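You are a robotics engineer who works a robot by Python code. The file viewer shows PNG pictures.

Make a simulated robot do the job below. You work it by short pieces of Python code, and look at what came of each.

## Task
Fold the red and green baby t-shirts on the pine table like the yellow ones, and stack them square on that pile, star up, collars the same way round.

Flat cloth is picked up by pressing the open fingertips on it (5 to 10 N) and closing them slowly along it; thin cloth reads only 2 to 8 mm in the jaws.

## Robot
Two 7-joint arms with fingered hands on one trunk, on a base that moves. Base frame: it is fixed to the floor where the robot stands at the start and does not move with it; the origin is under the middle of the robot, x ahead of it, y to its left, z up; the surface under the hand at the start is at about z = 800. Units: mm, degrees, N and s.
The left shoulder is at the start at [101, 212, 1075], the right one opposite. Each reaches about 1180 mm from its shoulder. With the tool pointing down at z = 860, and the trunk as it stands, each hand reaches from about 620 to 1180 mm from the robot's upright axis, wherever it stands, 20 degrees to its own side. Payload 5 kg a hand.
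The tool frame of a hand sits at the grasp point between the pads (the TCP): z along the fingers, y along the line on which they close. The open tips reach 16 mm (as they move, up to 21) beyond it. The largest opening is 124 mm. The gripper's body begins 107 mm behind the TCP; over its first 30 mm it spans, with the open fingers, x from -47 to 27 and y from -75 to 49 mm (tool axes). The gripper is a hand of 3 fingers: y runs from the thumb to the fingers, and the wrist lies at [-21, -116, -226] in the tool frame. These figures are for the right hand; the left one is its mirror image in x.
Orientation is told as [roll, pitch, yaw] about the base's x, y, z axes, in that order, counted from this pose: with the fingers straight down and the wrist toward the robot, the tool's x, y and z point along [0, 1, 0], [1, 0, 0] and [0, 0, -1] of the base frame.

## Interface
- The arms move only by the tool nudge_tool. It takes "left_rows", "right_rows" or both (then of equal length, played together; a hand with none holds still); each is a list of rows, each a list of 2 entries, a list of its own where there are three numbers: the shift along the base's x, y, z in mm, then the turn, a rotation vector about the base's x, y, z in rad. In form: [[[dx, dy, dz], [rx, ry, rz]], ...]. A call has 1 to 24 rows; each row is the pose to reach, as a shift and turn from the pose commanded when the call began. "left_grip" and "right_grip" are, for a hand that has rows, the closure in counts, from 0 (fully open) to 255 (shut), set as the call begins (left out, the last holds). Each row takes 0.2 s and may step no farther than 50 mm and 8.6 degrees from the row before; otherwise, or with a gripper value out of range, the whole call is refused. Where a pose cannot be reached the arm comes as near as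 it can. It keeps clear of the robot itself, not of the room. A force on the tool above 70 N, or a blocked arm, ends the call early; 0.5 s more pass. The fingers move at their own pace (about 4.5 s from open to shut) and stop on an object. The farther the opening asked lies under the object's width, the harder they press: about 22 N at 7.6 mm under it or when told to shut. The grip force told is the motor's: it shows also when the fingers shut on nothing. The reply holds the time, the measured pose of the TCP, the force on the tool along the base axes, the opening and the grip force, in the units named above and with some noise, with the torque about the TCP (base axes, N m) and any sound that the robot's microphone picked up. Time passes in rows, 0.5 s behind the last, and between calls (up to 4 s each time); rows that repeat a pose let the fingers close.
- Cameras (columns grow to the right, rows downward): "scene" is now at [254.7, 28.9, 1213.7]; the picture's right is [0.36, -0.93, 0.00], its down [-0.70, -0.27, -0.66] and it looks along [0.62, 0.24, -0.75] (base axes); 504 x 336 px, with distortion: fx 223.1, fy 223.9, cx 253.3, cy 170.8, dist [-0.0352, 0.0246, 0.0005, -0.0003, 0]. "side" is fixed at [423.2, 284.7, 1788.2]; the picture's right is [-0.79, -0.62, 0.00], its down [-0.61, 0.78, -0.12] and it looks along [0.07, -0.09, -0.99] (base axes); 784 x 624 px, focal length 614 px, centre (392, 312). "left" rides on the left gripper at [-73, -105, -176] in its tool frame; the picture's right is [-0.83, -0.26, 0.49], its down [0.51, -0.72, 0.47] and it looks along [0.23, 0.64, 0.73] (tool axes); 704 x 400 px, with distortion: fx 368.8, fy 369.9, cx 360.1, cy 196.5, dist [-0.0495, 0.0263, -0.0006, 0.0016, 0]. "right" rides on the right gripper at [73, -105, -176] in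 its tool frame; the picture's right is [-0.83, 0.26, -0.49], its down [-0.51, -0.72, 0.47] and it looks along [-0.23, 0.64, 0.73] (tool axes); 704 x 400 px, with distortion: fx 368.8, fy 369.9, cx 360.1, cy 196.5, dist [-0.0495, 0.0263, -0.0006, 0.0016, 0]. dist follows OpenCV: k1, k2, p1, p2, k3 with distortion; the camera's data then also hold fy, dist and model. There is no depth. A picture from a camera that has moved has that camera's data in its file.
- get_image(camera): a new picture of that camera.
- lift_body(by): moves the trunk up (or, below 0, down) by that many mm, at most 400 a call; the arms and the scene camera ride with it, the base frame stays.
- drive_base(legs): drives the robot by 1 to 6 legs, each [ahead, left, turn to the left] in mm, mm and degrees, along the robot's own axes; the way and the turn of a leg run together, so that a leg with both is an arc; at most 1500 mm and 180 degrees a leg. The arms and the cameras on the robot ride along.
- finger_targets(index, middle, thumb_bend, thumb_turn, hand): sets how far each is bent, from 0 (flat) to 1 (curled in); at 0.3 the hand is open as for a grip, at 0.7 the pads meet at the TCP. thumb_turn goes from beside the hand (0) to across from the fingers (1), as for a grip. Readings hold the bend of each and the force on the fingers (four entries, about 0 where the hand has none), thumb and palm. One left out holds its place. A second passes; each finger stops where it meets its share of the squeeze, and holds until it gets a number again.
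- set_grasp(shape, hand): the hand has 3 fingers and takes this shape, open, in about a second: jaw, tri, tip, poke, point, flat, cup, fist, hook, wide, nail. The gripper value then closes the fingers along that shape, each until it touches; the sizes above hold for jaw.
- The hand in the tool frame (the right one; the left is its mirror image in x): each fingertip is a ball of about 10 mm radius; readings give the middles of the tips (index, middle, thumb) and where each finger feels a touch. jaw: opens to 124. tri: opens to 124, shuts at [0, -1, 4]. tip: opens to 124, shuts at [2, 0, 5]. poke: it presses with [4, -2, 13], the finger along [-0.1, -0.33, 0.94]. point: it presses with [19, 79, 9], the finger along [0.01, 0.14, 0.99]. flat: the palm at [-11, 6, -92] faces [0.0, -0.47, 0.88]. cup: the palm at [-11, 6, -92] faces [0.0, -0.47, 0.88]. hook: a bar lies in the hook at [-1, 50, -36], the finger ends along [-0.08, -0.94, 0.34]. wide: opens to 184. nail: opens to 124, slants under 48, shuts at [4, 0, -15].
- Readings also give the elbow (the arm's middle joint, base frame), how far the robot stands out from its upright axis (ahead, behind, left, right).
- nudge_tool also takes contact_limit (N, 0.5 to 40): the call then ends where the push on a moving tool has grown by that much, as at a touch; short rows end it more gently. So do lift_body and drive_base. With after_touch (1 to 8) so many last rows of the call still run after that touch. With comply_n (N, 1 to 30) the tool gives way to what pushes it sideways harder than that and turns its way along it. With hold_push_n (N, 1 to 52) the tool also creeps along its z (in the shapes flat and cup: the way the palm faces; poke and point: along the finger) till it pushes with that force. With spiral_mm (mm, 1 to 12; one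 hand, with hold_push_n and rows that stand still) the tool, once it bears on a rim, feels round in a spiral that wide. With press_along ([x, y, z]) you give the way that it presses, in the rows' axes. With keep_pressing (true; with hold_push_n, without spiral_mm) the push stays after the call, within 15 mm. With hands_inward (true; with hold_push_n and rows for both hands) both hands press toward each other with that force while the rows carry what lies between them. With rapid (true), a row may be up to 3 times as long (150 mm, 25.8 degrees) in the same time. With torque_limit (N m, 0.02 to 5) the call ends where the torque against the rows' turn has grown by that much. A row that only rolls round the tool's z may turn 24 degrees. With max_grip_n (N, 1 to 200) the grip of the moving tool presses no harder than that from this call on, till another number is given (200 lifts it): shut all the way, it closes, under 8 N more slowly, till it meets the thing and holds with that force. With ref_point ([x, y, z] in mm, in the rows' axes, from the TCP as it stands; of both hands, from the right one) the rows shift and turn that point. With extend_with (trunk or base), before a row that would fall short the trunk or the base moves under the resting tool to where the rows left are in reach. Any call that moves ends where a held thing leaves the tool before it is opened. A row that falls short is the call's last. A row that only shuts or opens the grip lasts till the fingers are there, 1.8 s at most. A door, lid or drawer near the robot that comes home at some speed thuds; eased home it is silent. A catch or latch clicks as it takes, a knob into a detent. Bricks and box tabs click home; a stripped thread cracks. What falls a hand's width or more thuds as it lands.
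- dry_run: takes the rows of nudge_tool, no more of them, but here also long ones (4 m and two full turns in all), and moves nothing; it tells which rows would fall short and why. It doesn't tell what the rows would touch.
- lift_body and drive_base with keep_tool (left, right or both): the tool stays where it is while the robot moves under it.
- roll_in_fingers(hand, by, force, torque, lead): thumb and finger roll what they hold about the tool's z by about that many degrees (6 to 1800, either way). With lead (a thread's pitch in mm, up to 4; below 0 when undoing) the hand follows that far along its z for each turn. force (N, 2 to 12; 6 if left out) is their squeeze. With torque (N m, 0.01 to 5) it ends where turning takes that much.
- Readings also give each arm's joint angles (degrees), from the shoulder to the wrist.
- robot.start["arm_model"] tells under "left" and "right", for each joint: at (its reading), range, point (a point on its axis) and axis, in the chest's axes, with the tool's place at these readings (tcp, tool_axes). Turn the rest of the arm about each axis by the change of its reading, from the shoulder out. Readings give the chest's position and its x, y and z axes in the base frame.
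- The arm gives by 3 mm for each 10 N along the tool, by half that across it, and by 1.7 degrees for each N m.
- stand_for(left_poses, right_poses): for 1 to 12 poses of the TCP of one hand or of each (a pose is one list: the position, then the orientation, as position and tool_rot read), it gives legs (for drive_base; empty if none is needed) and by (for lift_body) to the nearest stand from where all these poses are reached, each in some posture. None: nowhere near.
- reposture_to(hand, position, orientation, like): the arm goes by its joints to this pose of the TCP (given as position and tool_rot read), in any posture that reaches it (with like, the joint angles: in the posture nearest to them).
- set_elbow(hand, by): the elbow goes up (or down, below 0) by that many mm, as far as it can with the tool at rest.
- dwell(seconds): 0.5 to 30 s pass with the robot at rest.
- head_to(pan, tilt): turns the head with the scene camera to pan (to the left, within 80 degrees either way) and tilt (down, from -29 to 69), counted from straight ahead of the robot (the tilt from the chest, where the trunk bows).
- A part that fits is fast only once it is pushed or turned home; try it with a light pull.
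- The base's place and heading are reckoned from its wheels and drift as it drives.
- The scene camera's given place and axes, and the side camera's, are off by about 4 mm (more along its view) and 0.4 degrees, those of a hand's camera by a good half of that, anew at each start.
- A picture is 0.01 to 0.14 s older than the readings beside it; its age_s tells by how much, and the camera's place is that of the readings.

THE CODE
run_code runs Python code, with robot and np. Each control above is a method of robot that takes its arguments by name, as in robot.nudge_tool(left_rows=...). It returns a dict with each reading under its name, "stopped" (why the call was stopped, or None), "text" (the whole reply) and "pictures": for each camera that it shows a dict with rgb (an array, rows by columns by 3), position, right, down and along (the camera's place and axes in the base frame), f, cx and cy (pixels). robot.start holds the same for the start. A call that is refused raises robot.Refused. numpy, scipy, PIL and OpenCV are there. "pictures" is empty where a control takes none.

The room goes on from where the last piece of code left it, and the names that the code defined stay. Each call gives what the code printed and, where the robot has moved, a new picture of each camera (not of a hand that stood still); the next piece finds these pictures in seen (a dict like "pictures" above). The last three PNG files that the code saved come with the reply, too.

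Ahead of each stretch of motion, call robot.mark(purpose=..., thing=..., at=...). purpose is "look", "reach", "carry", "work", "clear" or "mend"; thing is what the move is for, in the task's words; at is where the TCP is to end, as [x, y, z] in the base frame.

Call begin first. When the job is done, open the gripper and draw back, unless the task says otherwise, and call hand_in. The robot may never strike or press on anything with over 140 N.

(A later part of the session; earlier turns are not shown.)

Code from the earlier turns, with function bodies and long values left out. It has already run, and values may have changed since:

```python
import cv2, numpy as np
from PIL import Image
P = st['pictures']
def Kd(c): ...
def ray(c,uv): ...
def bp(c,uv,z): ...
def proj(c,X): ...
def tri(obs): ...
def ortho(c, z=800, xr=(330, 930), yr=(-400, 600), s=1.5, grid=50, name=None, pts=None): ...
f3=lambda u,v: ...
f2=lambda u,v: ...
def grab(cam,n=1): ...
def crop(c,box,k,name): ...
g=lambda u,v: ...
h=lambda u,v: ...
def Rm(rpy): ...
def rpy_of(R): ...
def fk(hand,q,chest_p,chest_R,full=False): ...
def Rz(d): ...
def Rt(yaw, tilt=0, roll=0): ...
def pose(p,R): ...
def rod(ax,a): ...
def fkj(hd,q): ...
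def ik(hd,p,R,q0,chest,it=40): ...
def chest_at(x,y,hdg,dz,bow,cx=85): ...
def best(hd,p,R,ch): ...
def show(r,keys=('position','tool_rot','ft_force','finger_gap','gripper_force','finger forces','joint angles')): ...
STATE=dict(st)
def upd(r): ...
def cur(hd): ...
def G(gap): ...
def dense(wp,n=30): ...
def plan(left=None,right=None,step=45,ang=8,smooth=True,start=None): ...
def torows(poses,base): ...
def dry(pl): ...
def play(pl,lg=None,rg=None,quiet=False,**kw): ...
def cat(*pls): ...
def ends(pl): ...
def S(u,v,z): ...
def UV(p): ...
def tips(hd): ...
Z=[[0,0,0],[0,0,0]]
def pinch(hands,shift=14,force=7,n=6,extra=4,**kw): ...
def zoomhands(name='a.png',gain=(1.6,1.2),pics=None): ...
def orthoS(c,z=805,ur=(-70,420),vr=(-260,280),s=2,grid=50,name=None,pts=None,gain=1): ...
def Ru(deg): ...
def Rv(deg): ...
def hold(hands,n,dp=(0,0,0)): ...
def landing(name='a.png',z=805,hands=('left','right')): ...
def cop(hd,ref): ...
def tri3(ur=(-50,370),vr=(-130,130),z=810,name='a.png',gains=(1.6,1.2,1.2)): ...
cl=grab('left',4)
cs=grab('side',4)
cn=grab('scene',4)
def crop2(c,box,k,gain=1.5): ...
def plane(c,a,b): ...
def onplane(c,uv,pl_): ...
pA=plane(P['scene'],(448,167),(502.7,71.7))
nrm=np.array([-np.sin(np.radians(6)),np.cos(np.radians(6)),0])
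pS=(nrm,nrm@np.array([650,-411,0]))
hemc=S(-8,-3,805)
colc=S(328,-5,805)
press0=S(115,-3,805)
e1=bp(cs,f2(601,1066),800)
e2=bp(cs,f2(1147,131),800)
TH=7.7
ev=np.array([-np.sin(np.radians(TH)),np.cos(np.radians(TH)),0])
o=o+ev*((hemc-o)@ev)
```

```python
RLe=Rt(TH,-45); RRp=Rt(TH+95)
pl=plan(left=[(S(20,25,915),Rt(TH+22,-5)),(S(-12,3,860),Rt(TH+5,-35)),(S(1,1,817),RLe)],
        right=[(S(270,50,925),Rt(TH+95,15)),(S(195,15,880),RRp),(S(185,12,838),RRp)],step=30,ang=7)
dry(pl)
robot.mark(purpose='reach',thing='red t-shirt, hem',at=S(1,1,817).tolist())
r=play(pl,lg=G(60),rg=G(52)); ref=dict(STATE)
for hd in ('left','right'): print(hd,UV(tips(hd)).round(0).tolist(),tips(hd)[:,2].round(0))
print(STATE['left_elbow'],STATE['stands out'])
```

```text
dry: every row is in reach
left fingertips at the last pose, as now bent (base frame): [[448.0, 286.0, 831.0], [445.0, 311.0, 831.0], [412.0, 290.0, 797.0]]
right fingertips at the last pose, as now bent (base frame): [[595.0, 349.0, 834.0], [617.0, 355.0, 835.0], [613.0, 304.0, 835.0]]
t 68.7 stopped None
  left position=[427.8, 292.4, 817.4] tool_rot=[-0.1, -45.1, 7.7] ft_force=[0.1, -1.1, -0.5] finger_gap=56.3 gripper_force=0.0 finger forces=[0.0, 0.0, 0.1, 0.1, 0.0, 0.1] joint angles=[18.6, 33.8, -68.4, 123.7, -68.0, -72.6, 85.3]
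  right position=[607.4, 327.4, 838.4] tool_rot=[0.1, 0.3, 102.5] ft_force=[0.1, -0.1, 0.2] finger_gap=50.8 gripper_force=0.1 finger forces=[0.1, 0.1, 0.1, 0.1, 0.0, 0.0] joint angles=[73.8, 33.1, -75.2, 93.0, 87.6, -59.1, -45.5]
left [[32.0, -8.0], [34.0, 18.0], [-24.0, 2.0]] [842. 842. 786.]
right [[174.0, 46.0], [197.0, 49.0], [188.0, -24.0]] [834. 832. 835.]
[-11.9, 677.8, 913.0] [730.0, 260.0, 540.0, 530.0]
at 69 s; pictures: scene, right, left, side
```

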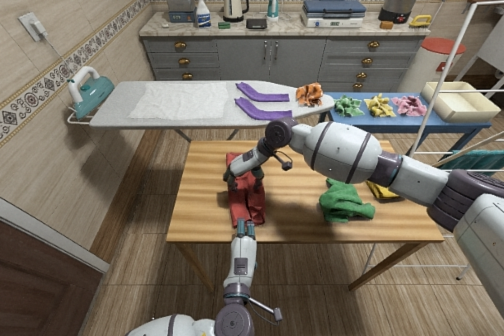

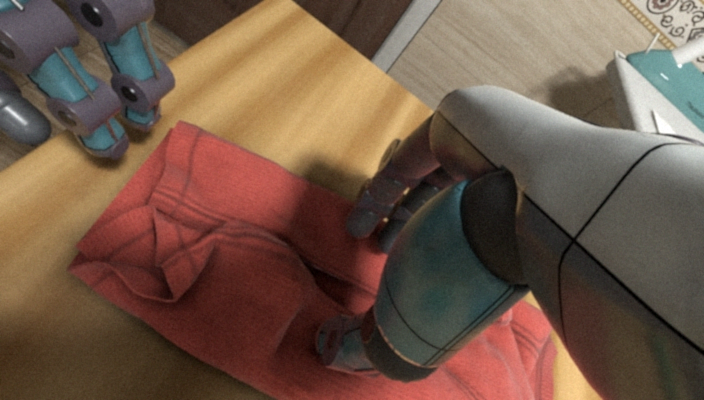

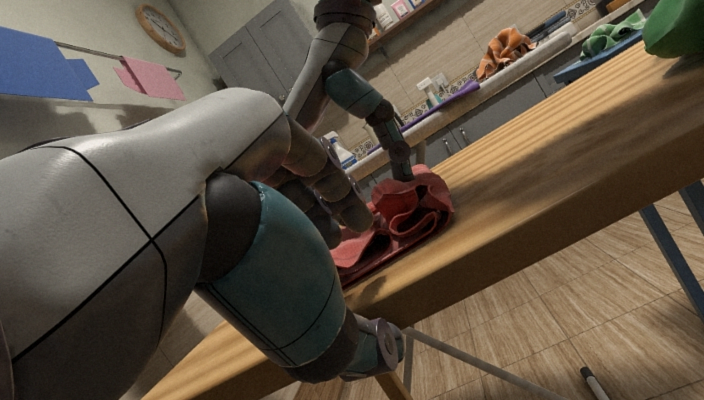

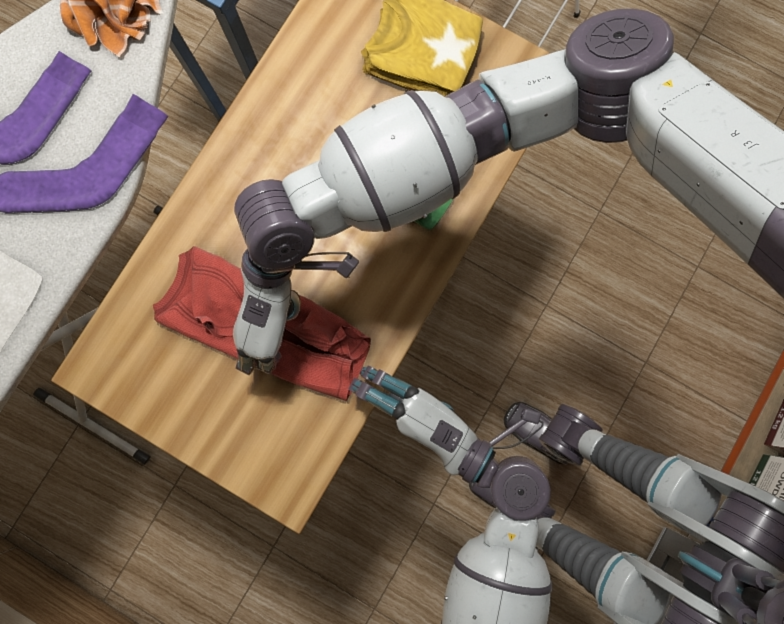

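```python
robot.mark(purpose='work',thing='red t-shirt, slide hem over the edge',at=S(80,0,816).tolist())
r=play(plan(right=[(S(185,12,823),RRp)],step=10),quiet=True); ref=dict(STATE)
r=upd(robot.nudge_tool(right_rows=[Z]*3,hold_push_n=3)); show(r); print(cop('right',ref))
z=cur('right')[0][2]
r=play(plan(right=[(S(130,4,z),Rt(TH+91))],step=10),hold_push_n=3)
tri3(ur=(-80,400),vr=(-130,150),z=805)
```

```text
t 70.4 stopped None
  left position=[427.8, 292.4, 817.4] tool_rot=[-0.1, -45.1, 7.7] ft_force=[0.3, -0.7, -0.5] finger_gap=56.3 gripper_force=0.0 finger forces=[0.0, 0.1, 0.0, 0.1, 0.0, 0.0] joint angles=[18.6, 33.8, -68.4, 123.7, -68.0, -72.6, 85.3]
  right position=[608.4, 327.8, 820.2] tool_rot=[0.1, -0.2, 103.0] ft_force=[0.0, -0.1, 0.8] finger_gap=50.8 gripper_force=0.2 finger forces=[0.1, 0.0, 0.1, 0.0, 0.0, 0.0] joint angles=[72.5, 32.6, -75.1, 91.4, 87.9, -58.3, -48.0]
(array([-0.3,  0.2,  0.3]), array([ -46.,  -80., -109.]))
t 72.2 stopped None
  left position=[427.7, 292.4, 817.4] tool_rot=[-0.1, -45.1, 7.6] ft_force=[0.4, -0.8, -0.4] finger_gap=56.3 gripper_force=0.0 finger forces=[0.1, 0.0, 0.1, 0.1, 0.0, 0.0] joint angles=[18.6, 33.8, -68.4, 123.7, -68.0, -72.6, 85.3]
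  right position=[553.6, 312.3, 818.7] tool_rot=[-0.3, 0.0, 98.7] ft_force=[0.9, -0.4, 2.9] finger_gap=52.0 gripper_force=0.0 finger forces=[0.0, 0.0, 0.1, 0.0, 0.1, 0.1] joint angles=[69.5, 37.6, -75.9, 102.1, 80.0, -54.8, -36.5]
at 72 s; pictures: scene, right, side, a.png
```

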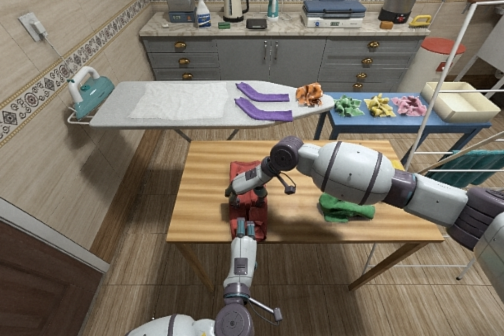

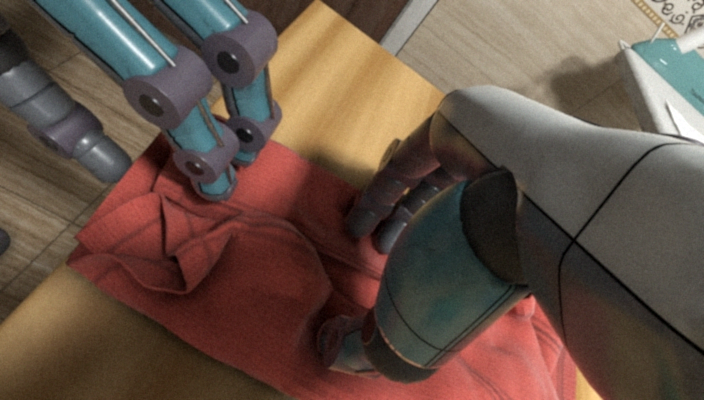

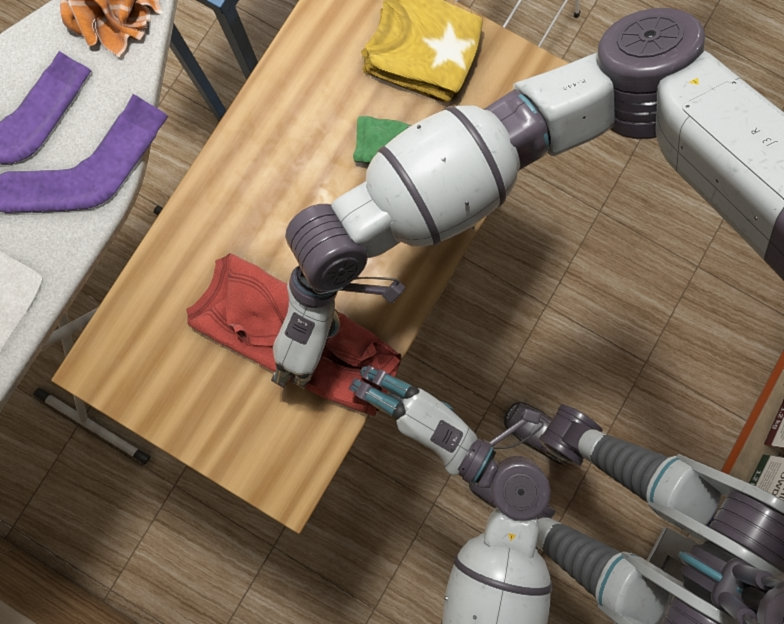

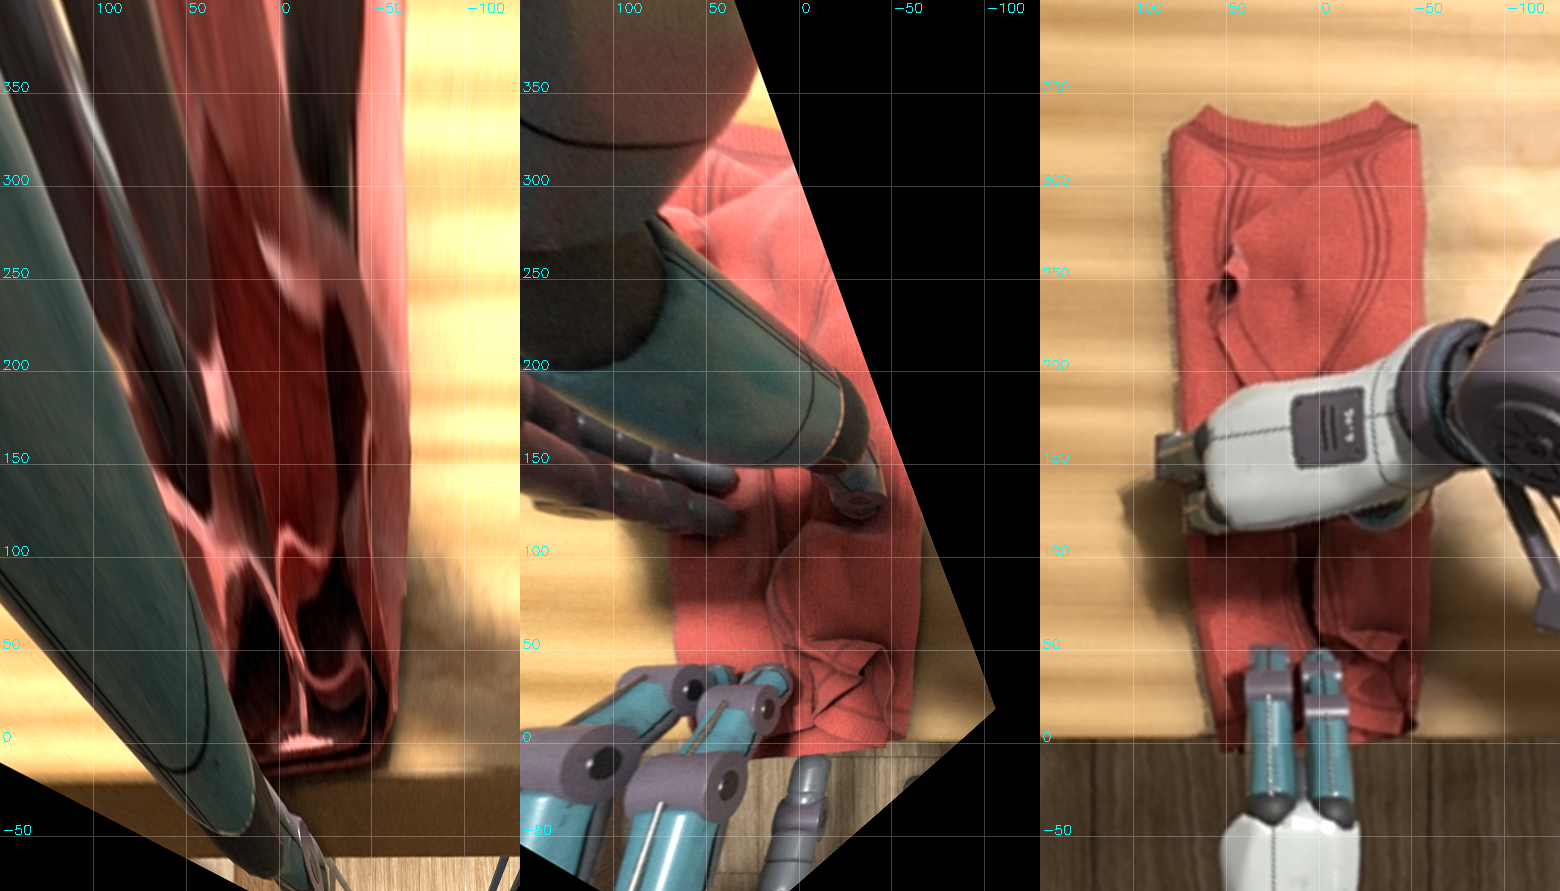

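```python
z=cur('right')[0][2]
r=play(plan(right=[(S(74,1,z),Rt(TH+89.5))],step=10),hold_push_n=3)
zoomhands(gain=(1.8,1.3)); Image.fromarray(crop2(grab('right'),(0,40,400,340),3.4,1.3)).save('b.png')
```

```text
t 73.9 stopped None
  left position=[427.6, 292.3, 817.6] tool_rot=[-0.1, -45.1, 7.7] ft_force=[0.2, -0.9, -0.5] finger_gap=56.3 gripper_force=0.0 finger forces=[0.0, 0.1, 0.0, 0.0, 0.0, 0.0] joint angles=[18.6, 33.8, -68.4, 123.7, -68.0, -72.6, 85.3]
  right position=[499.9, 301.7, 818.3] tool_rot=[-0.1, 0.1, 97.1] ft_force=[1.2, -0.4, 3.5] finger_gap=52.2 gripper_force=0.0 finger forces=[0.1, 0.1, 0.0, 0.0, 0.0, 0.1] joint angles=[66.8, 40.9, -76.5, 110.4, 73.7, -53.6, -28.6]
at 74 s; pictures: scene, right, side, a.png, b.png
```

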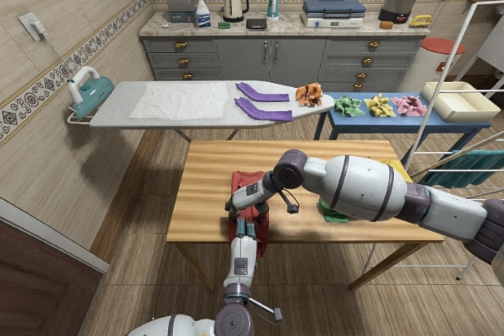

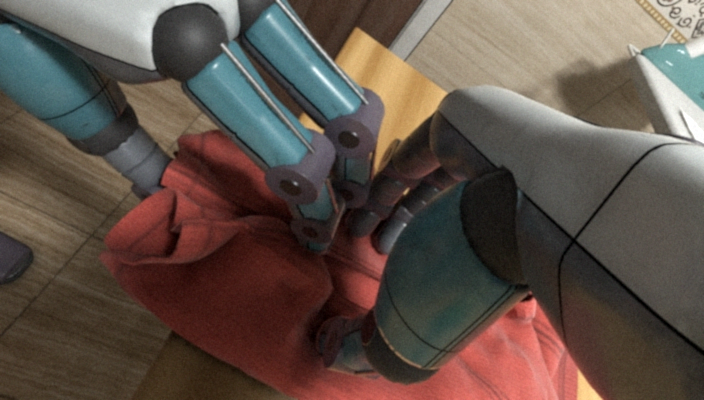

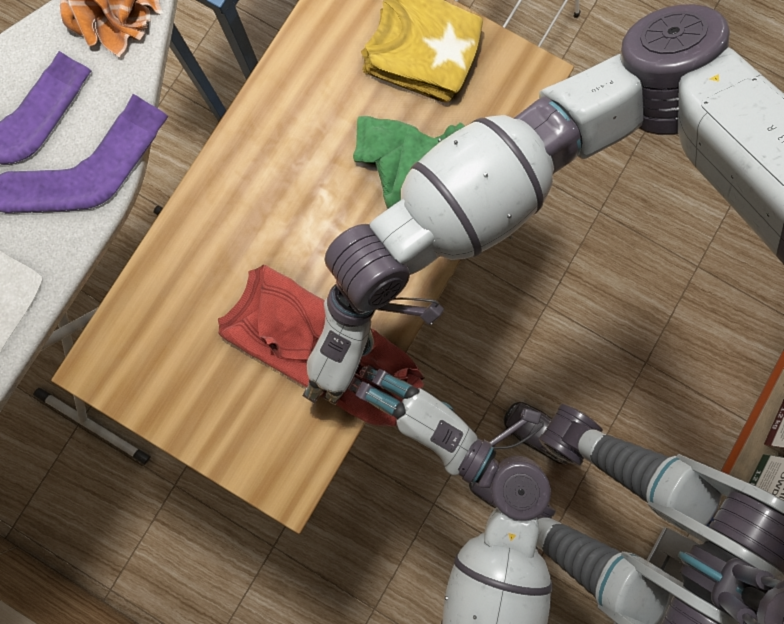

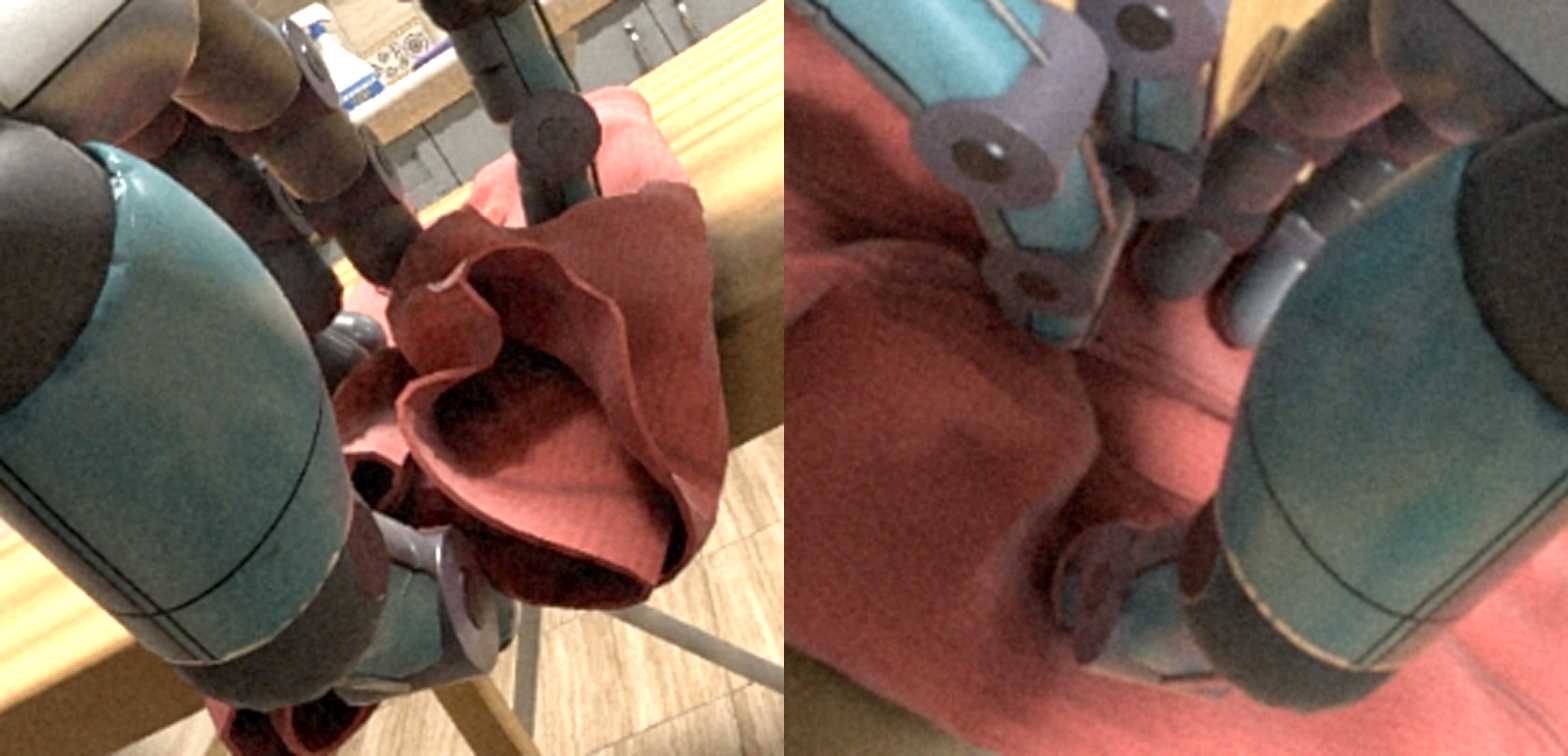

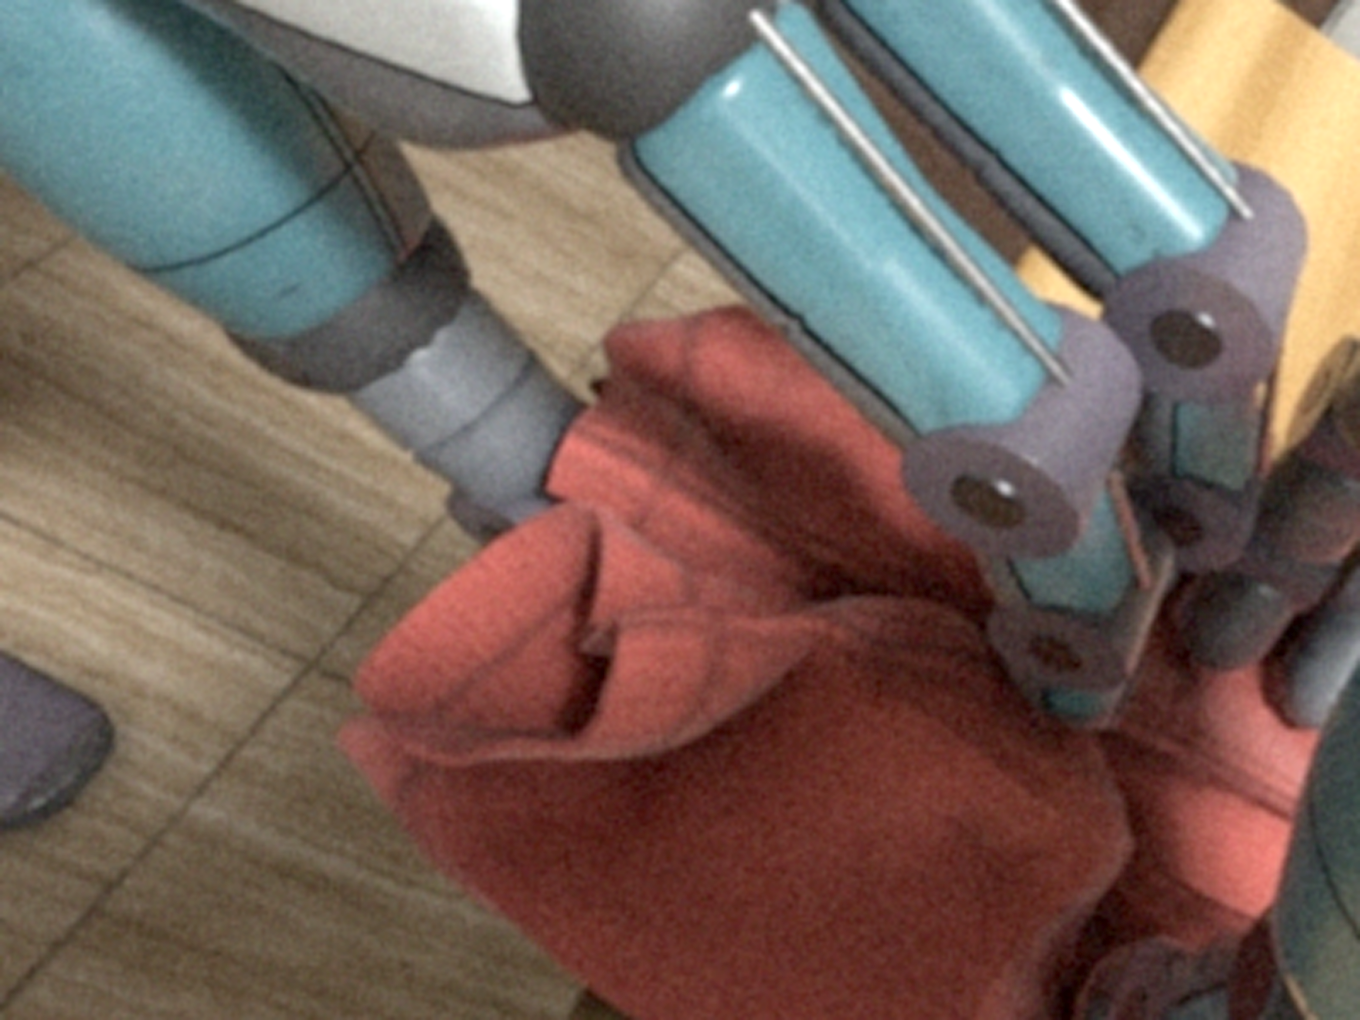

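```python
robot.mark(purpose='work',thing='red t-shirt, grip the hem',at=S(-26,-5,813).tolist())
p0=cur('left')[0]; p1=S(-26,-5,813)
pl={'left':[(p0+(p1-p0)*min(1,(i+1)/8),RLe) for i in range(12)]}
r=play(pl,lg=255); print(STATE['left_fingertips'])
zoomhands(gain=(1.8,1.3)); Image.fromarray(crop2(grab('right'),(0,40,400,340),3.4,1.3)).save('b.png')
orthoS(grab('side'),805,ur=(-100,330),vr=(-150,150),name='c.png')
```

```text
t 77.1 stopped None
  left position=[400.6, 282.3, 813.0] tool_rot=[0.0, -45.1, 7.6] ft_force=[1.3, -0.3, 0.0] finger_gap=0.0 gripper_force=22.0 finger forces=[0.0, 0.1, 0.0, 0.1, 0.0, 0.1] joint angles=[16.1, 33.4, -69.7, 124.0, -71.4, -73.6, 85.7]
  right position=[499.4, 301.6, 818.3] tool_rot=[0.0, 0.1, 97.2] ft_force=[0.3, -0.9, 3.8] finger_gap=51.7 gripper_force=0.0 finger forces=[0.0, 0.1, 0.0, 0.1, 0.1, 0.0] joint angles=[66.8, 40.9, -76.5, 110.4, 73.9, -53.7, -28.7]
[[-11.5, 5.8, 5.7], [15.4, 6.5, 5.0], [0.0, -10.7, 4.1]]
at 78 s; pictures: scene, left, side, a.png, b.png, c.png
```

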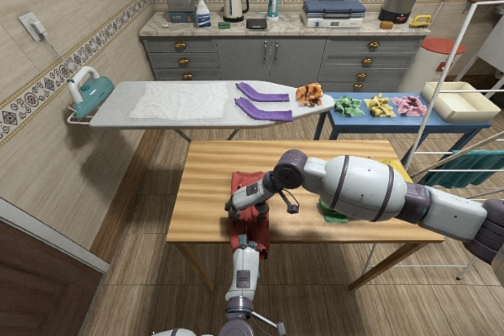

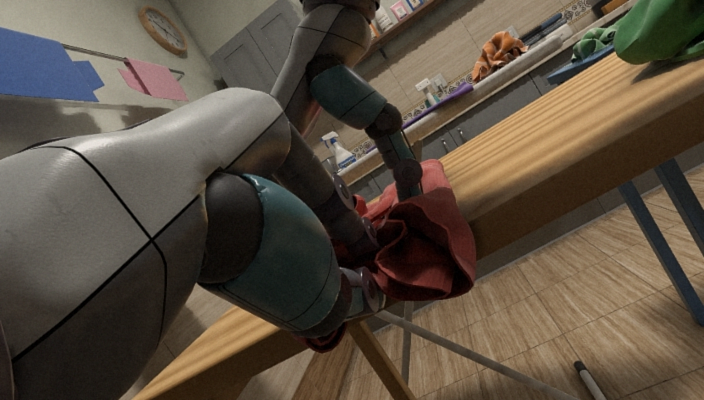

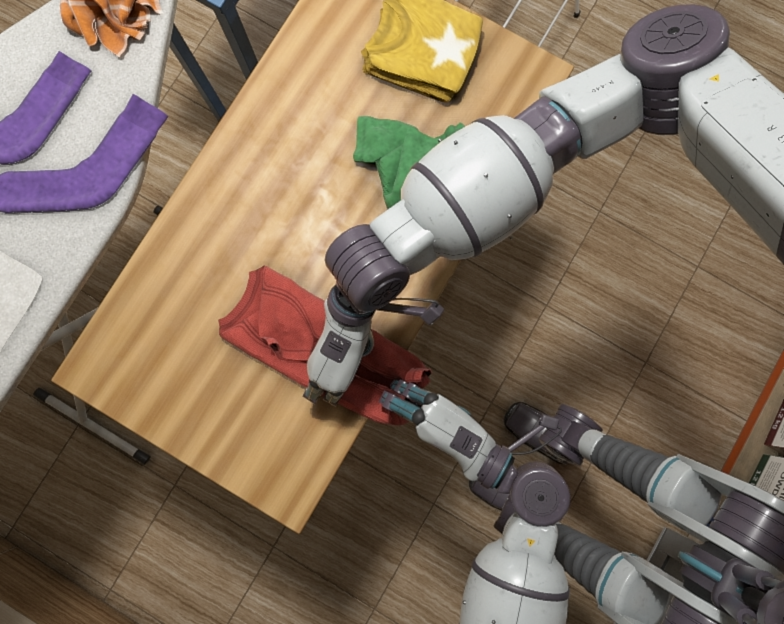

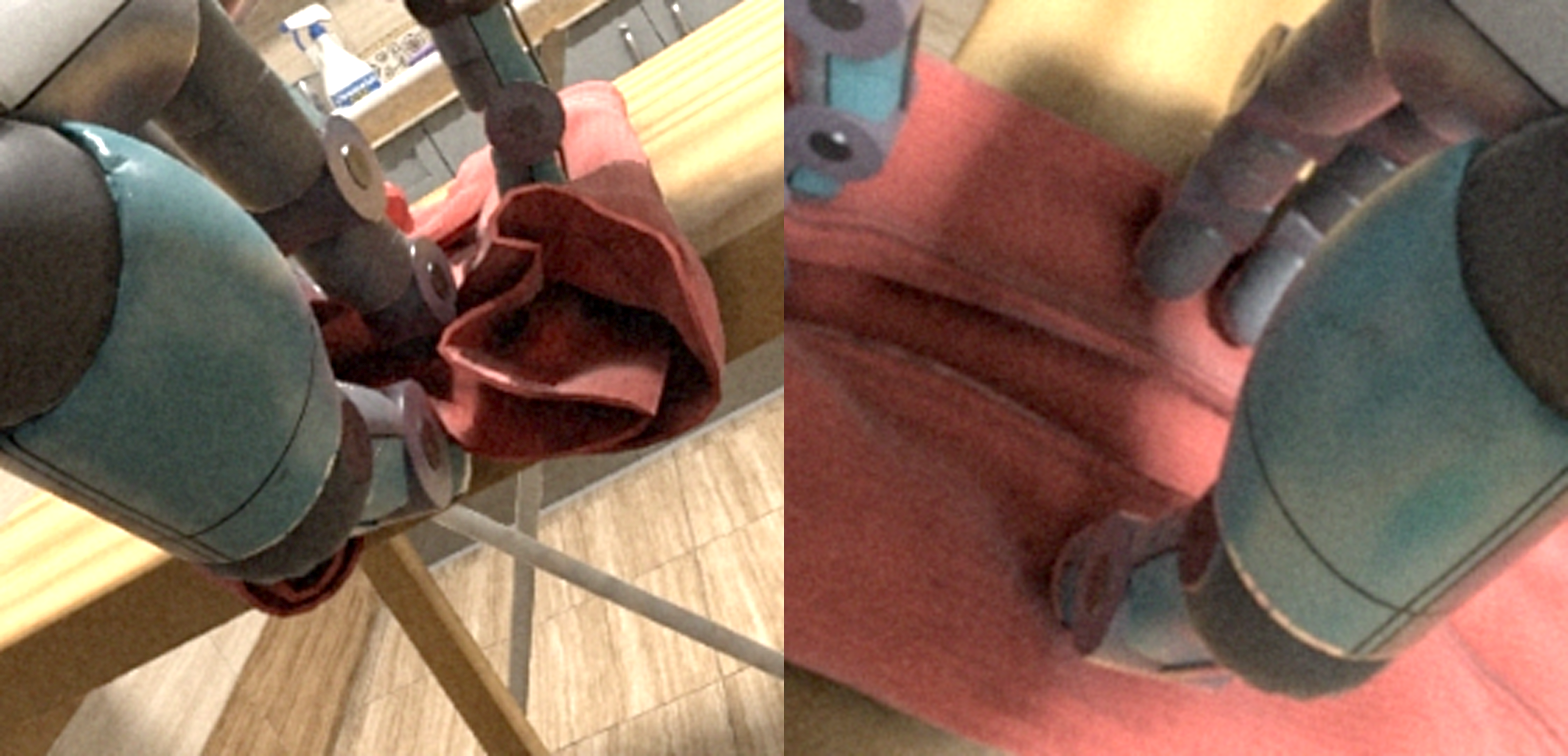

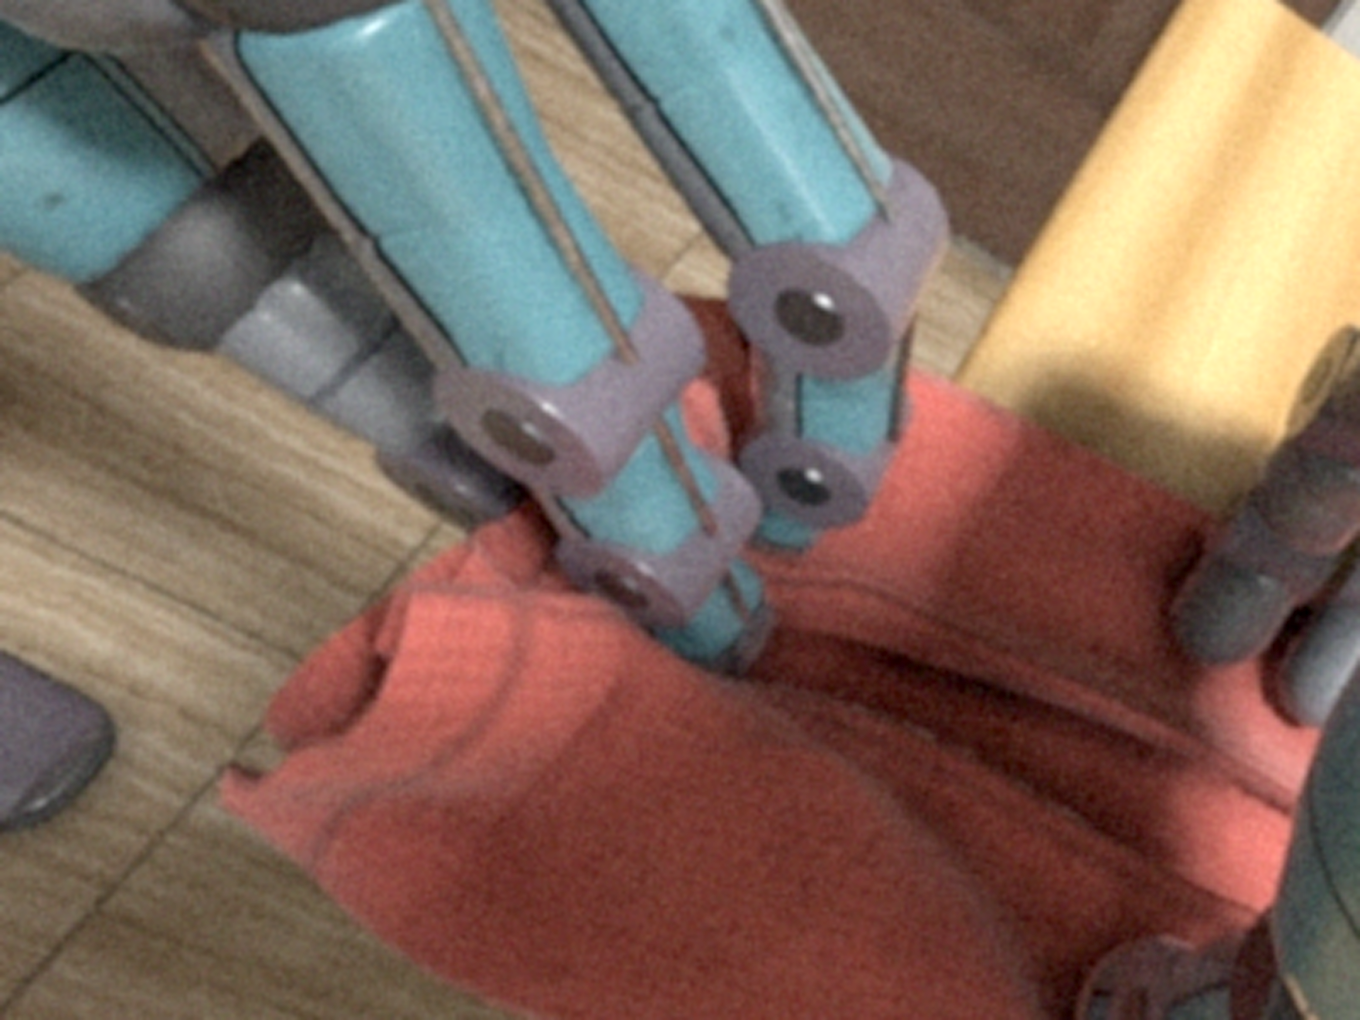

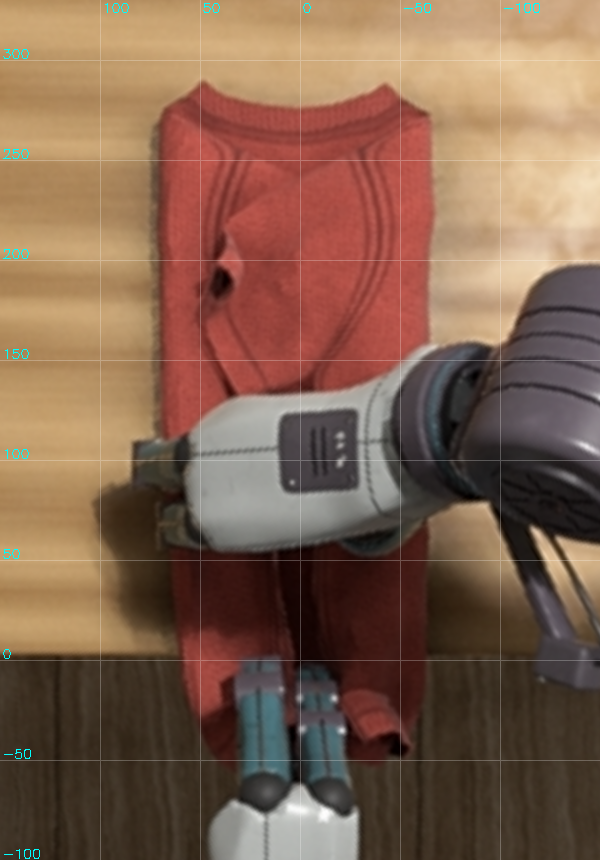

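```python
pL,RL_=cur('left')
Lw=[(pL,RL_),(S(5,-5,880),Rt(TH,-35)),(S(60,-5,925),Rt(TH,-15)),(S(120,-5,940),Rt(TH,10))]
Rw=[(S(78,-8,865),Rt(TH+89)),(S(90,-110,900),Rt(TH+75)),(S(70,-180,915),Rt(TH+55)),(S(40,-215,920),Rt(TH+35))]
pl=plan(left=Lw,right=Rw,step=26,ang=6); dry(pl)
robot.mark(purpose='work',thing='red t-shirt, fold in half',at=S(243,-5,850).tolist())
r=play(pl)
orthoS(grab('side'),805,ur=(-100,330),vr=(-150,150),name='c.png')
```

```text
dry: every row is in reach
left fingertips at the last pose, as now bent (base frame): [[551.0, 294.0, 933.0], [548.0, 318.0, 934.0], [533.0, 302.0, 938.0]]
right fingertips at the last pose, as now bent (base frame): [[515.0, 114.0, 915.0], [531.0, 96.0, 914.0], [467.0, 58.0, 916.0]]
t 81.5 stopped None
  left position=[545.3, 301.9, 939.8] tool_rot=[0.1, 9.9, 8.1] ft_force=[-0.5, 0.3, -0.3] finger_gap=0.0 gripper_force=21.9 finger forces=[0.1, 0.0, 0.0, 0.0, 0.0, 0.1] joint angles=[44.0, 14.8, -38.5, 122.2, 12.0, -112.2, 44.4]
  right position=[493.7, 83.4, 919.6] tool_rot=[0.2, -0.1, 42.9] ft_force=[0.1, 0.2, 0.2] finger_gap=52.5 gripper_force=0.0 finger forces=[0.1, 0.0, 0.0, 0.1, 0.0, 0.0] joint angles=[56.6, 72.7, -63.6, 135.8, 44.8, -51.6, 33.5]
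at 82 s; pictures: scene, right, left, side, c.png
```

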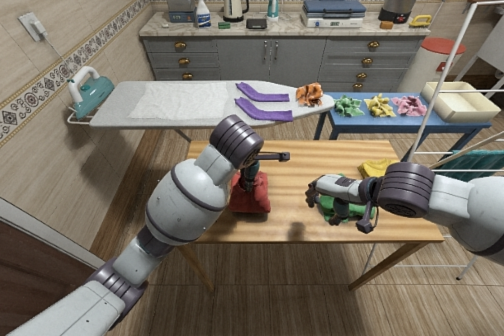

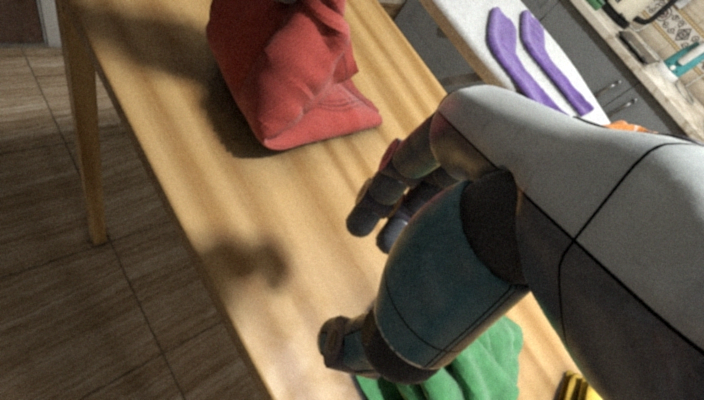

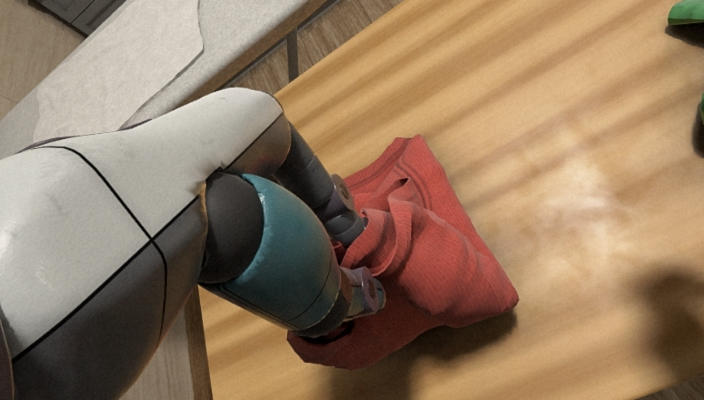

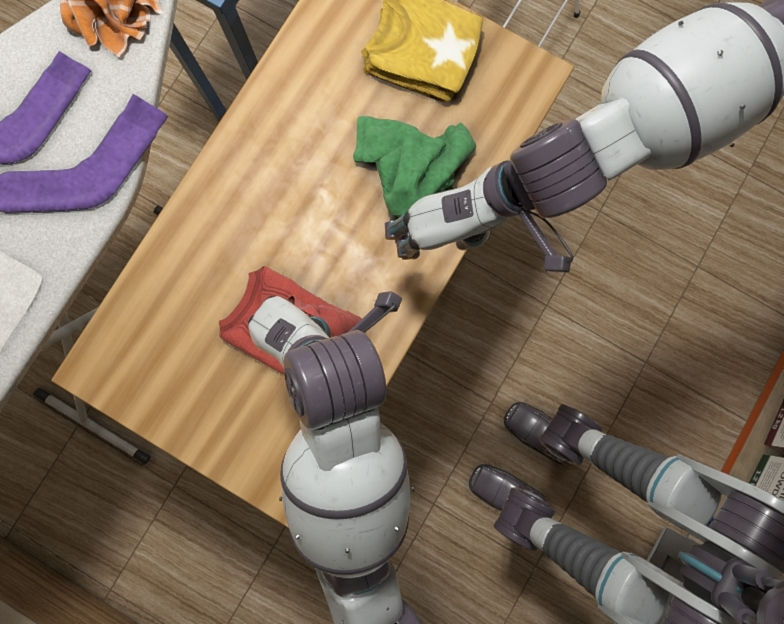

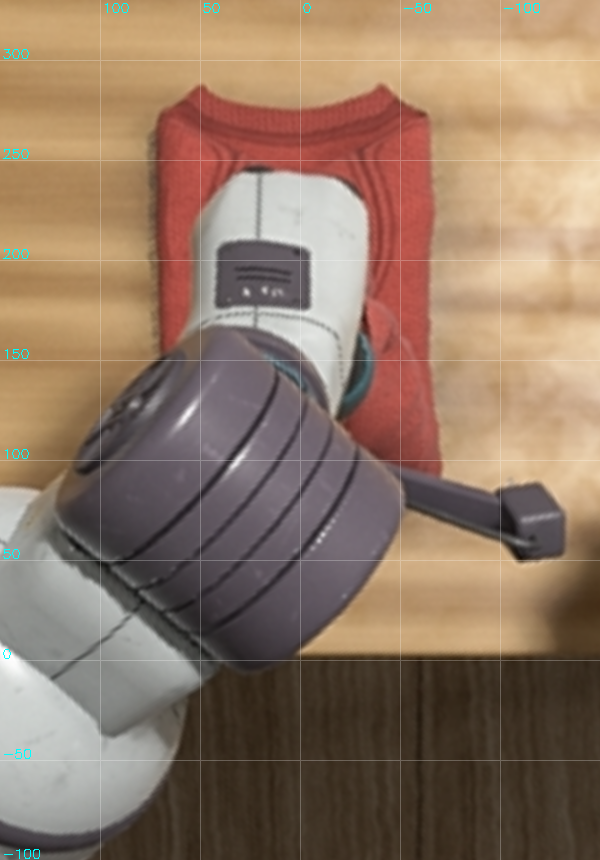

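```python
Lw=[(S(185,-5,918),Rt(TH,30)),(S(243,-5,856),Rt(TH,50))]
pl=plan(left=Lw,step=18,ang=5); d_=dry(pl)
if 'every row' in d_['text']:
    r=play(pl)
    tri3(ur=(40,340),vr=(-130,130),z=812)
```

```text
dry: every row is in reach
left fingertips at the last pose, as now bent (base frame): [[667.0, 310.0, 848.0], [665.0, 334.0, 848.0], [656.0, 318.0, 863.0]]
t 84.8 stopped None
  left position=[667.1, 318.3, 856.6] tool_rot=[-0.2, 50.3, 7.5] ft_force=[-1.0, 0.6, -0.1] finger_gap=0.0 gripper_force=21.9 finger forces=[0.0, 0.0, 0.1, 0.0, 0.0, 0.1] joint angles=[70.3, 12.4, -53.1, 67.0, 55.1, -106.8, 41.4]
  right position=[493.9, 83.4, 919.1] tool_rot=[0.2, 0.0, 42.4] ft_force=[0.3, 0.1, 0.1] finger_gap=52.5 gripper_force=0.2 finger forces=[0.1, 0.0, 0.1, 0.0, 0.0, 0.1] joint angles=[56.4, 72.5, -63.6, 135.7, 44.3, -51.8, 34.1]
at 85 s; pictures: scene, left, side, a.png
```

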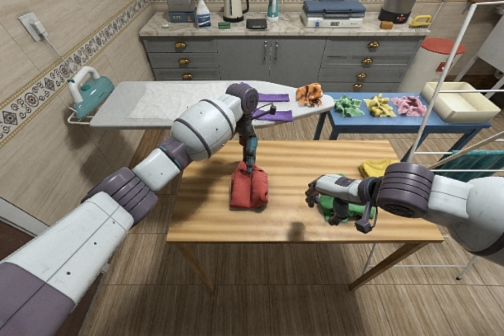

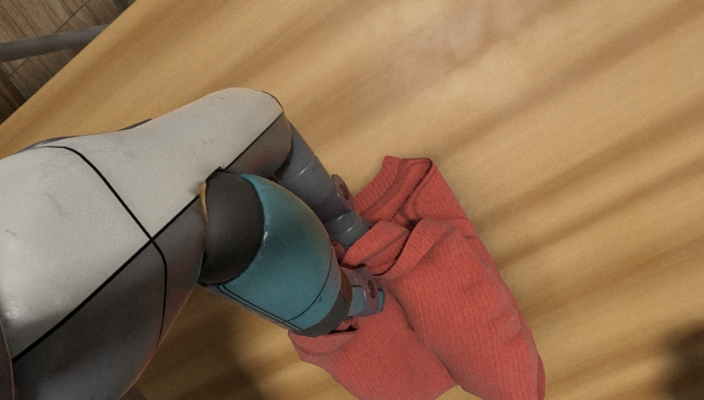

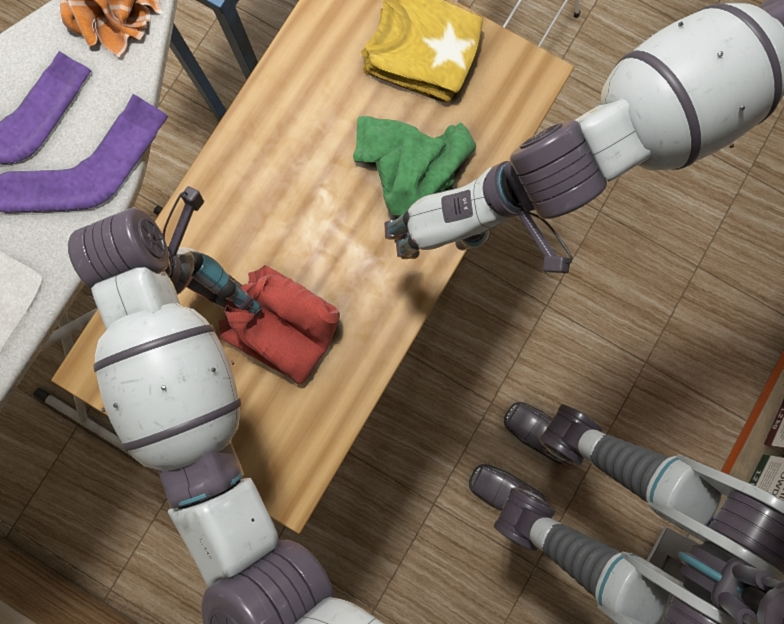

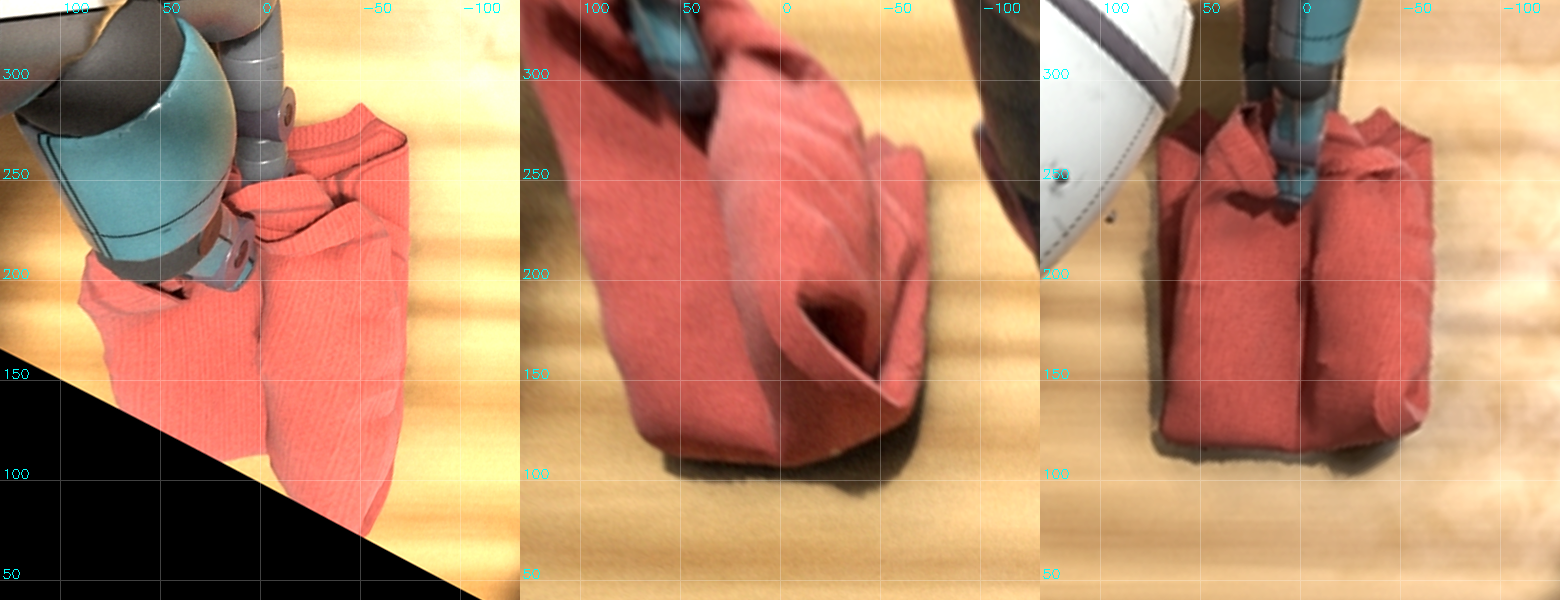

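```python
p0=plan(left=[(S(247,-5,848),Rt(TH,54))],step=8,ang=4)
r=play(p0,quiet=True)
p1=hold(['left'],5,(0,0,4))
p2=plan(left=[(S(290,-5,860),Rt(TH,52)),(S(300,10,915),Rt(TH+3,30)),(S(235,30,925),Rt(TH+10,5))],step=24,ang=7,start=ends(p1))
dry(cat(p1,p2))
robot.mark(purpose='clear',thing='red t-shirt, hem',at=S(235,30,925).tolist())
r=play(cat(p1,p2),lg=G(30))
tri3(ur=(40,340),vr=(-130,130),z=812); Image.fromarray(crop2(grab('right'),(160,0,440,190),5,1.2)).save('b.png')
```

```text
dry: every row is in reach
left fingertips at the last pose, as now bent (base frame): [[662.0, 346.0, 919.0], [655.0, 368.0, 920.0], [642.0, 350.0, 922.0]]
t 89.8 stopped None
  left position=[654.8, 352.2, 925.3] tool_rot=[-0.2, 4.5, 17.8] ft_force=[-0.1, 0.0, -0.5] finger_gap=33.2 gripper_force=0.0 finger forces=[0.1, 0.0, 0.0, 0.1, 0.0, 0.0] joint angles=[71.8, 32.2, -67.8, 109.4, 30.5, -92.8, 75.1]
  right position=[494.2, 83.0, 919.5] tool_rot=[0.2, -0.1, 42.4] ft_force=[0.6, -0.3, 0.4] finger_gap=52.5 gripper_force=0.1 finger forces=[0.1, 0.1, 0.0, 0.0, 0.1, 0.1] joint angles=[56.4, 72.6, -63.6, 135.8, 44.3, -51.8, 34.1]
at 90 s; pictures: scene, left, side, a.png, b.png
```

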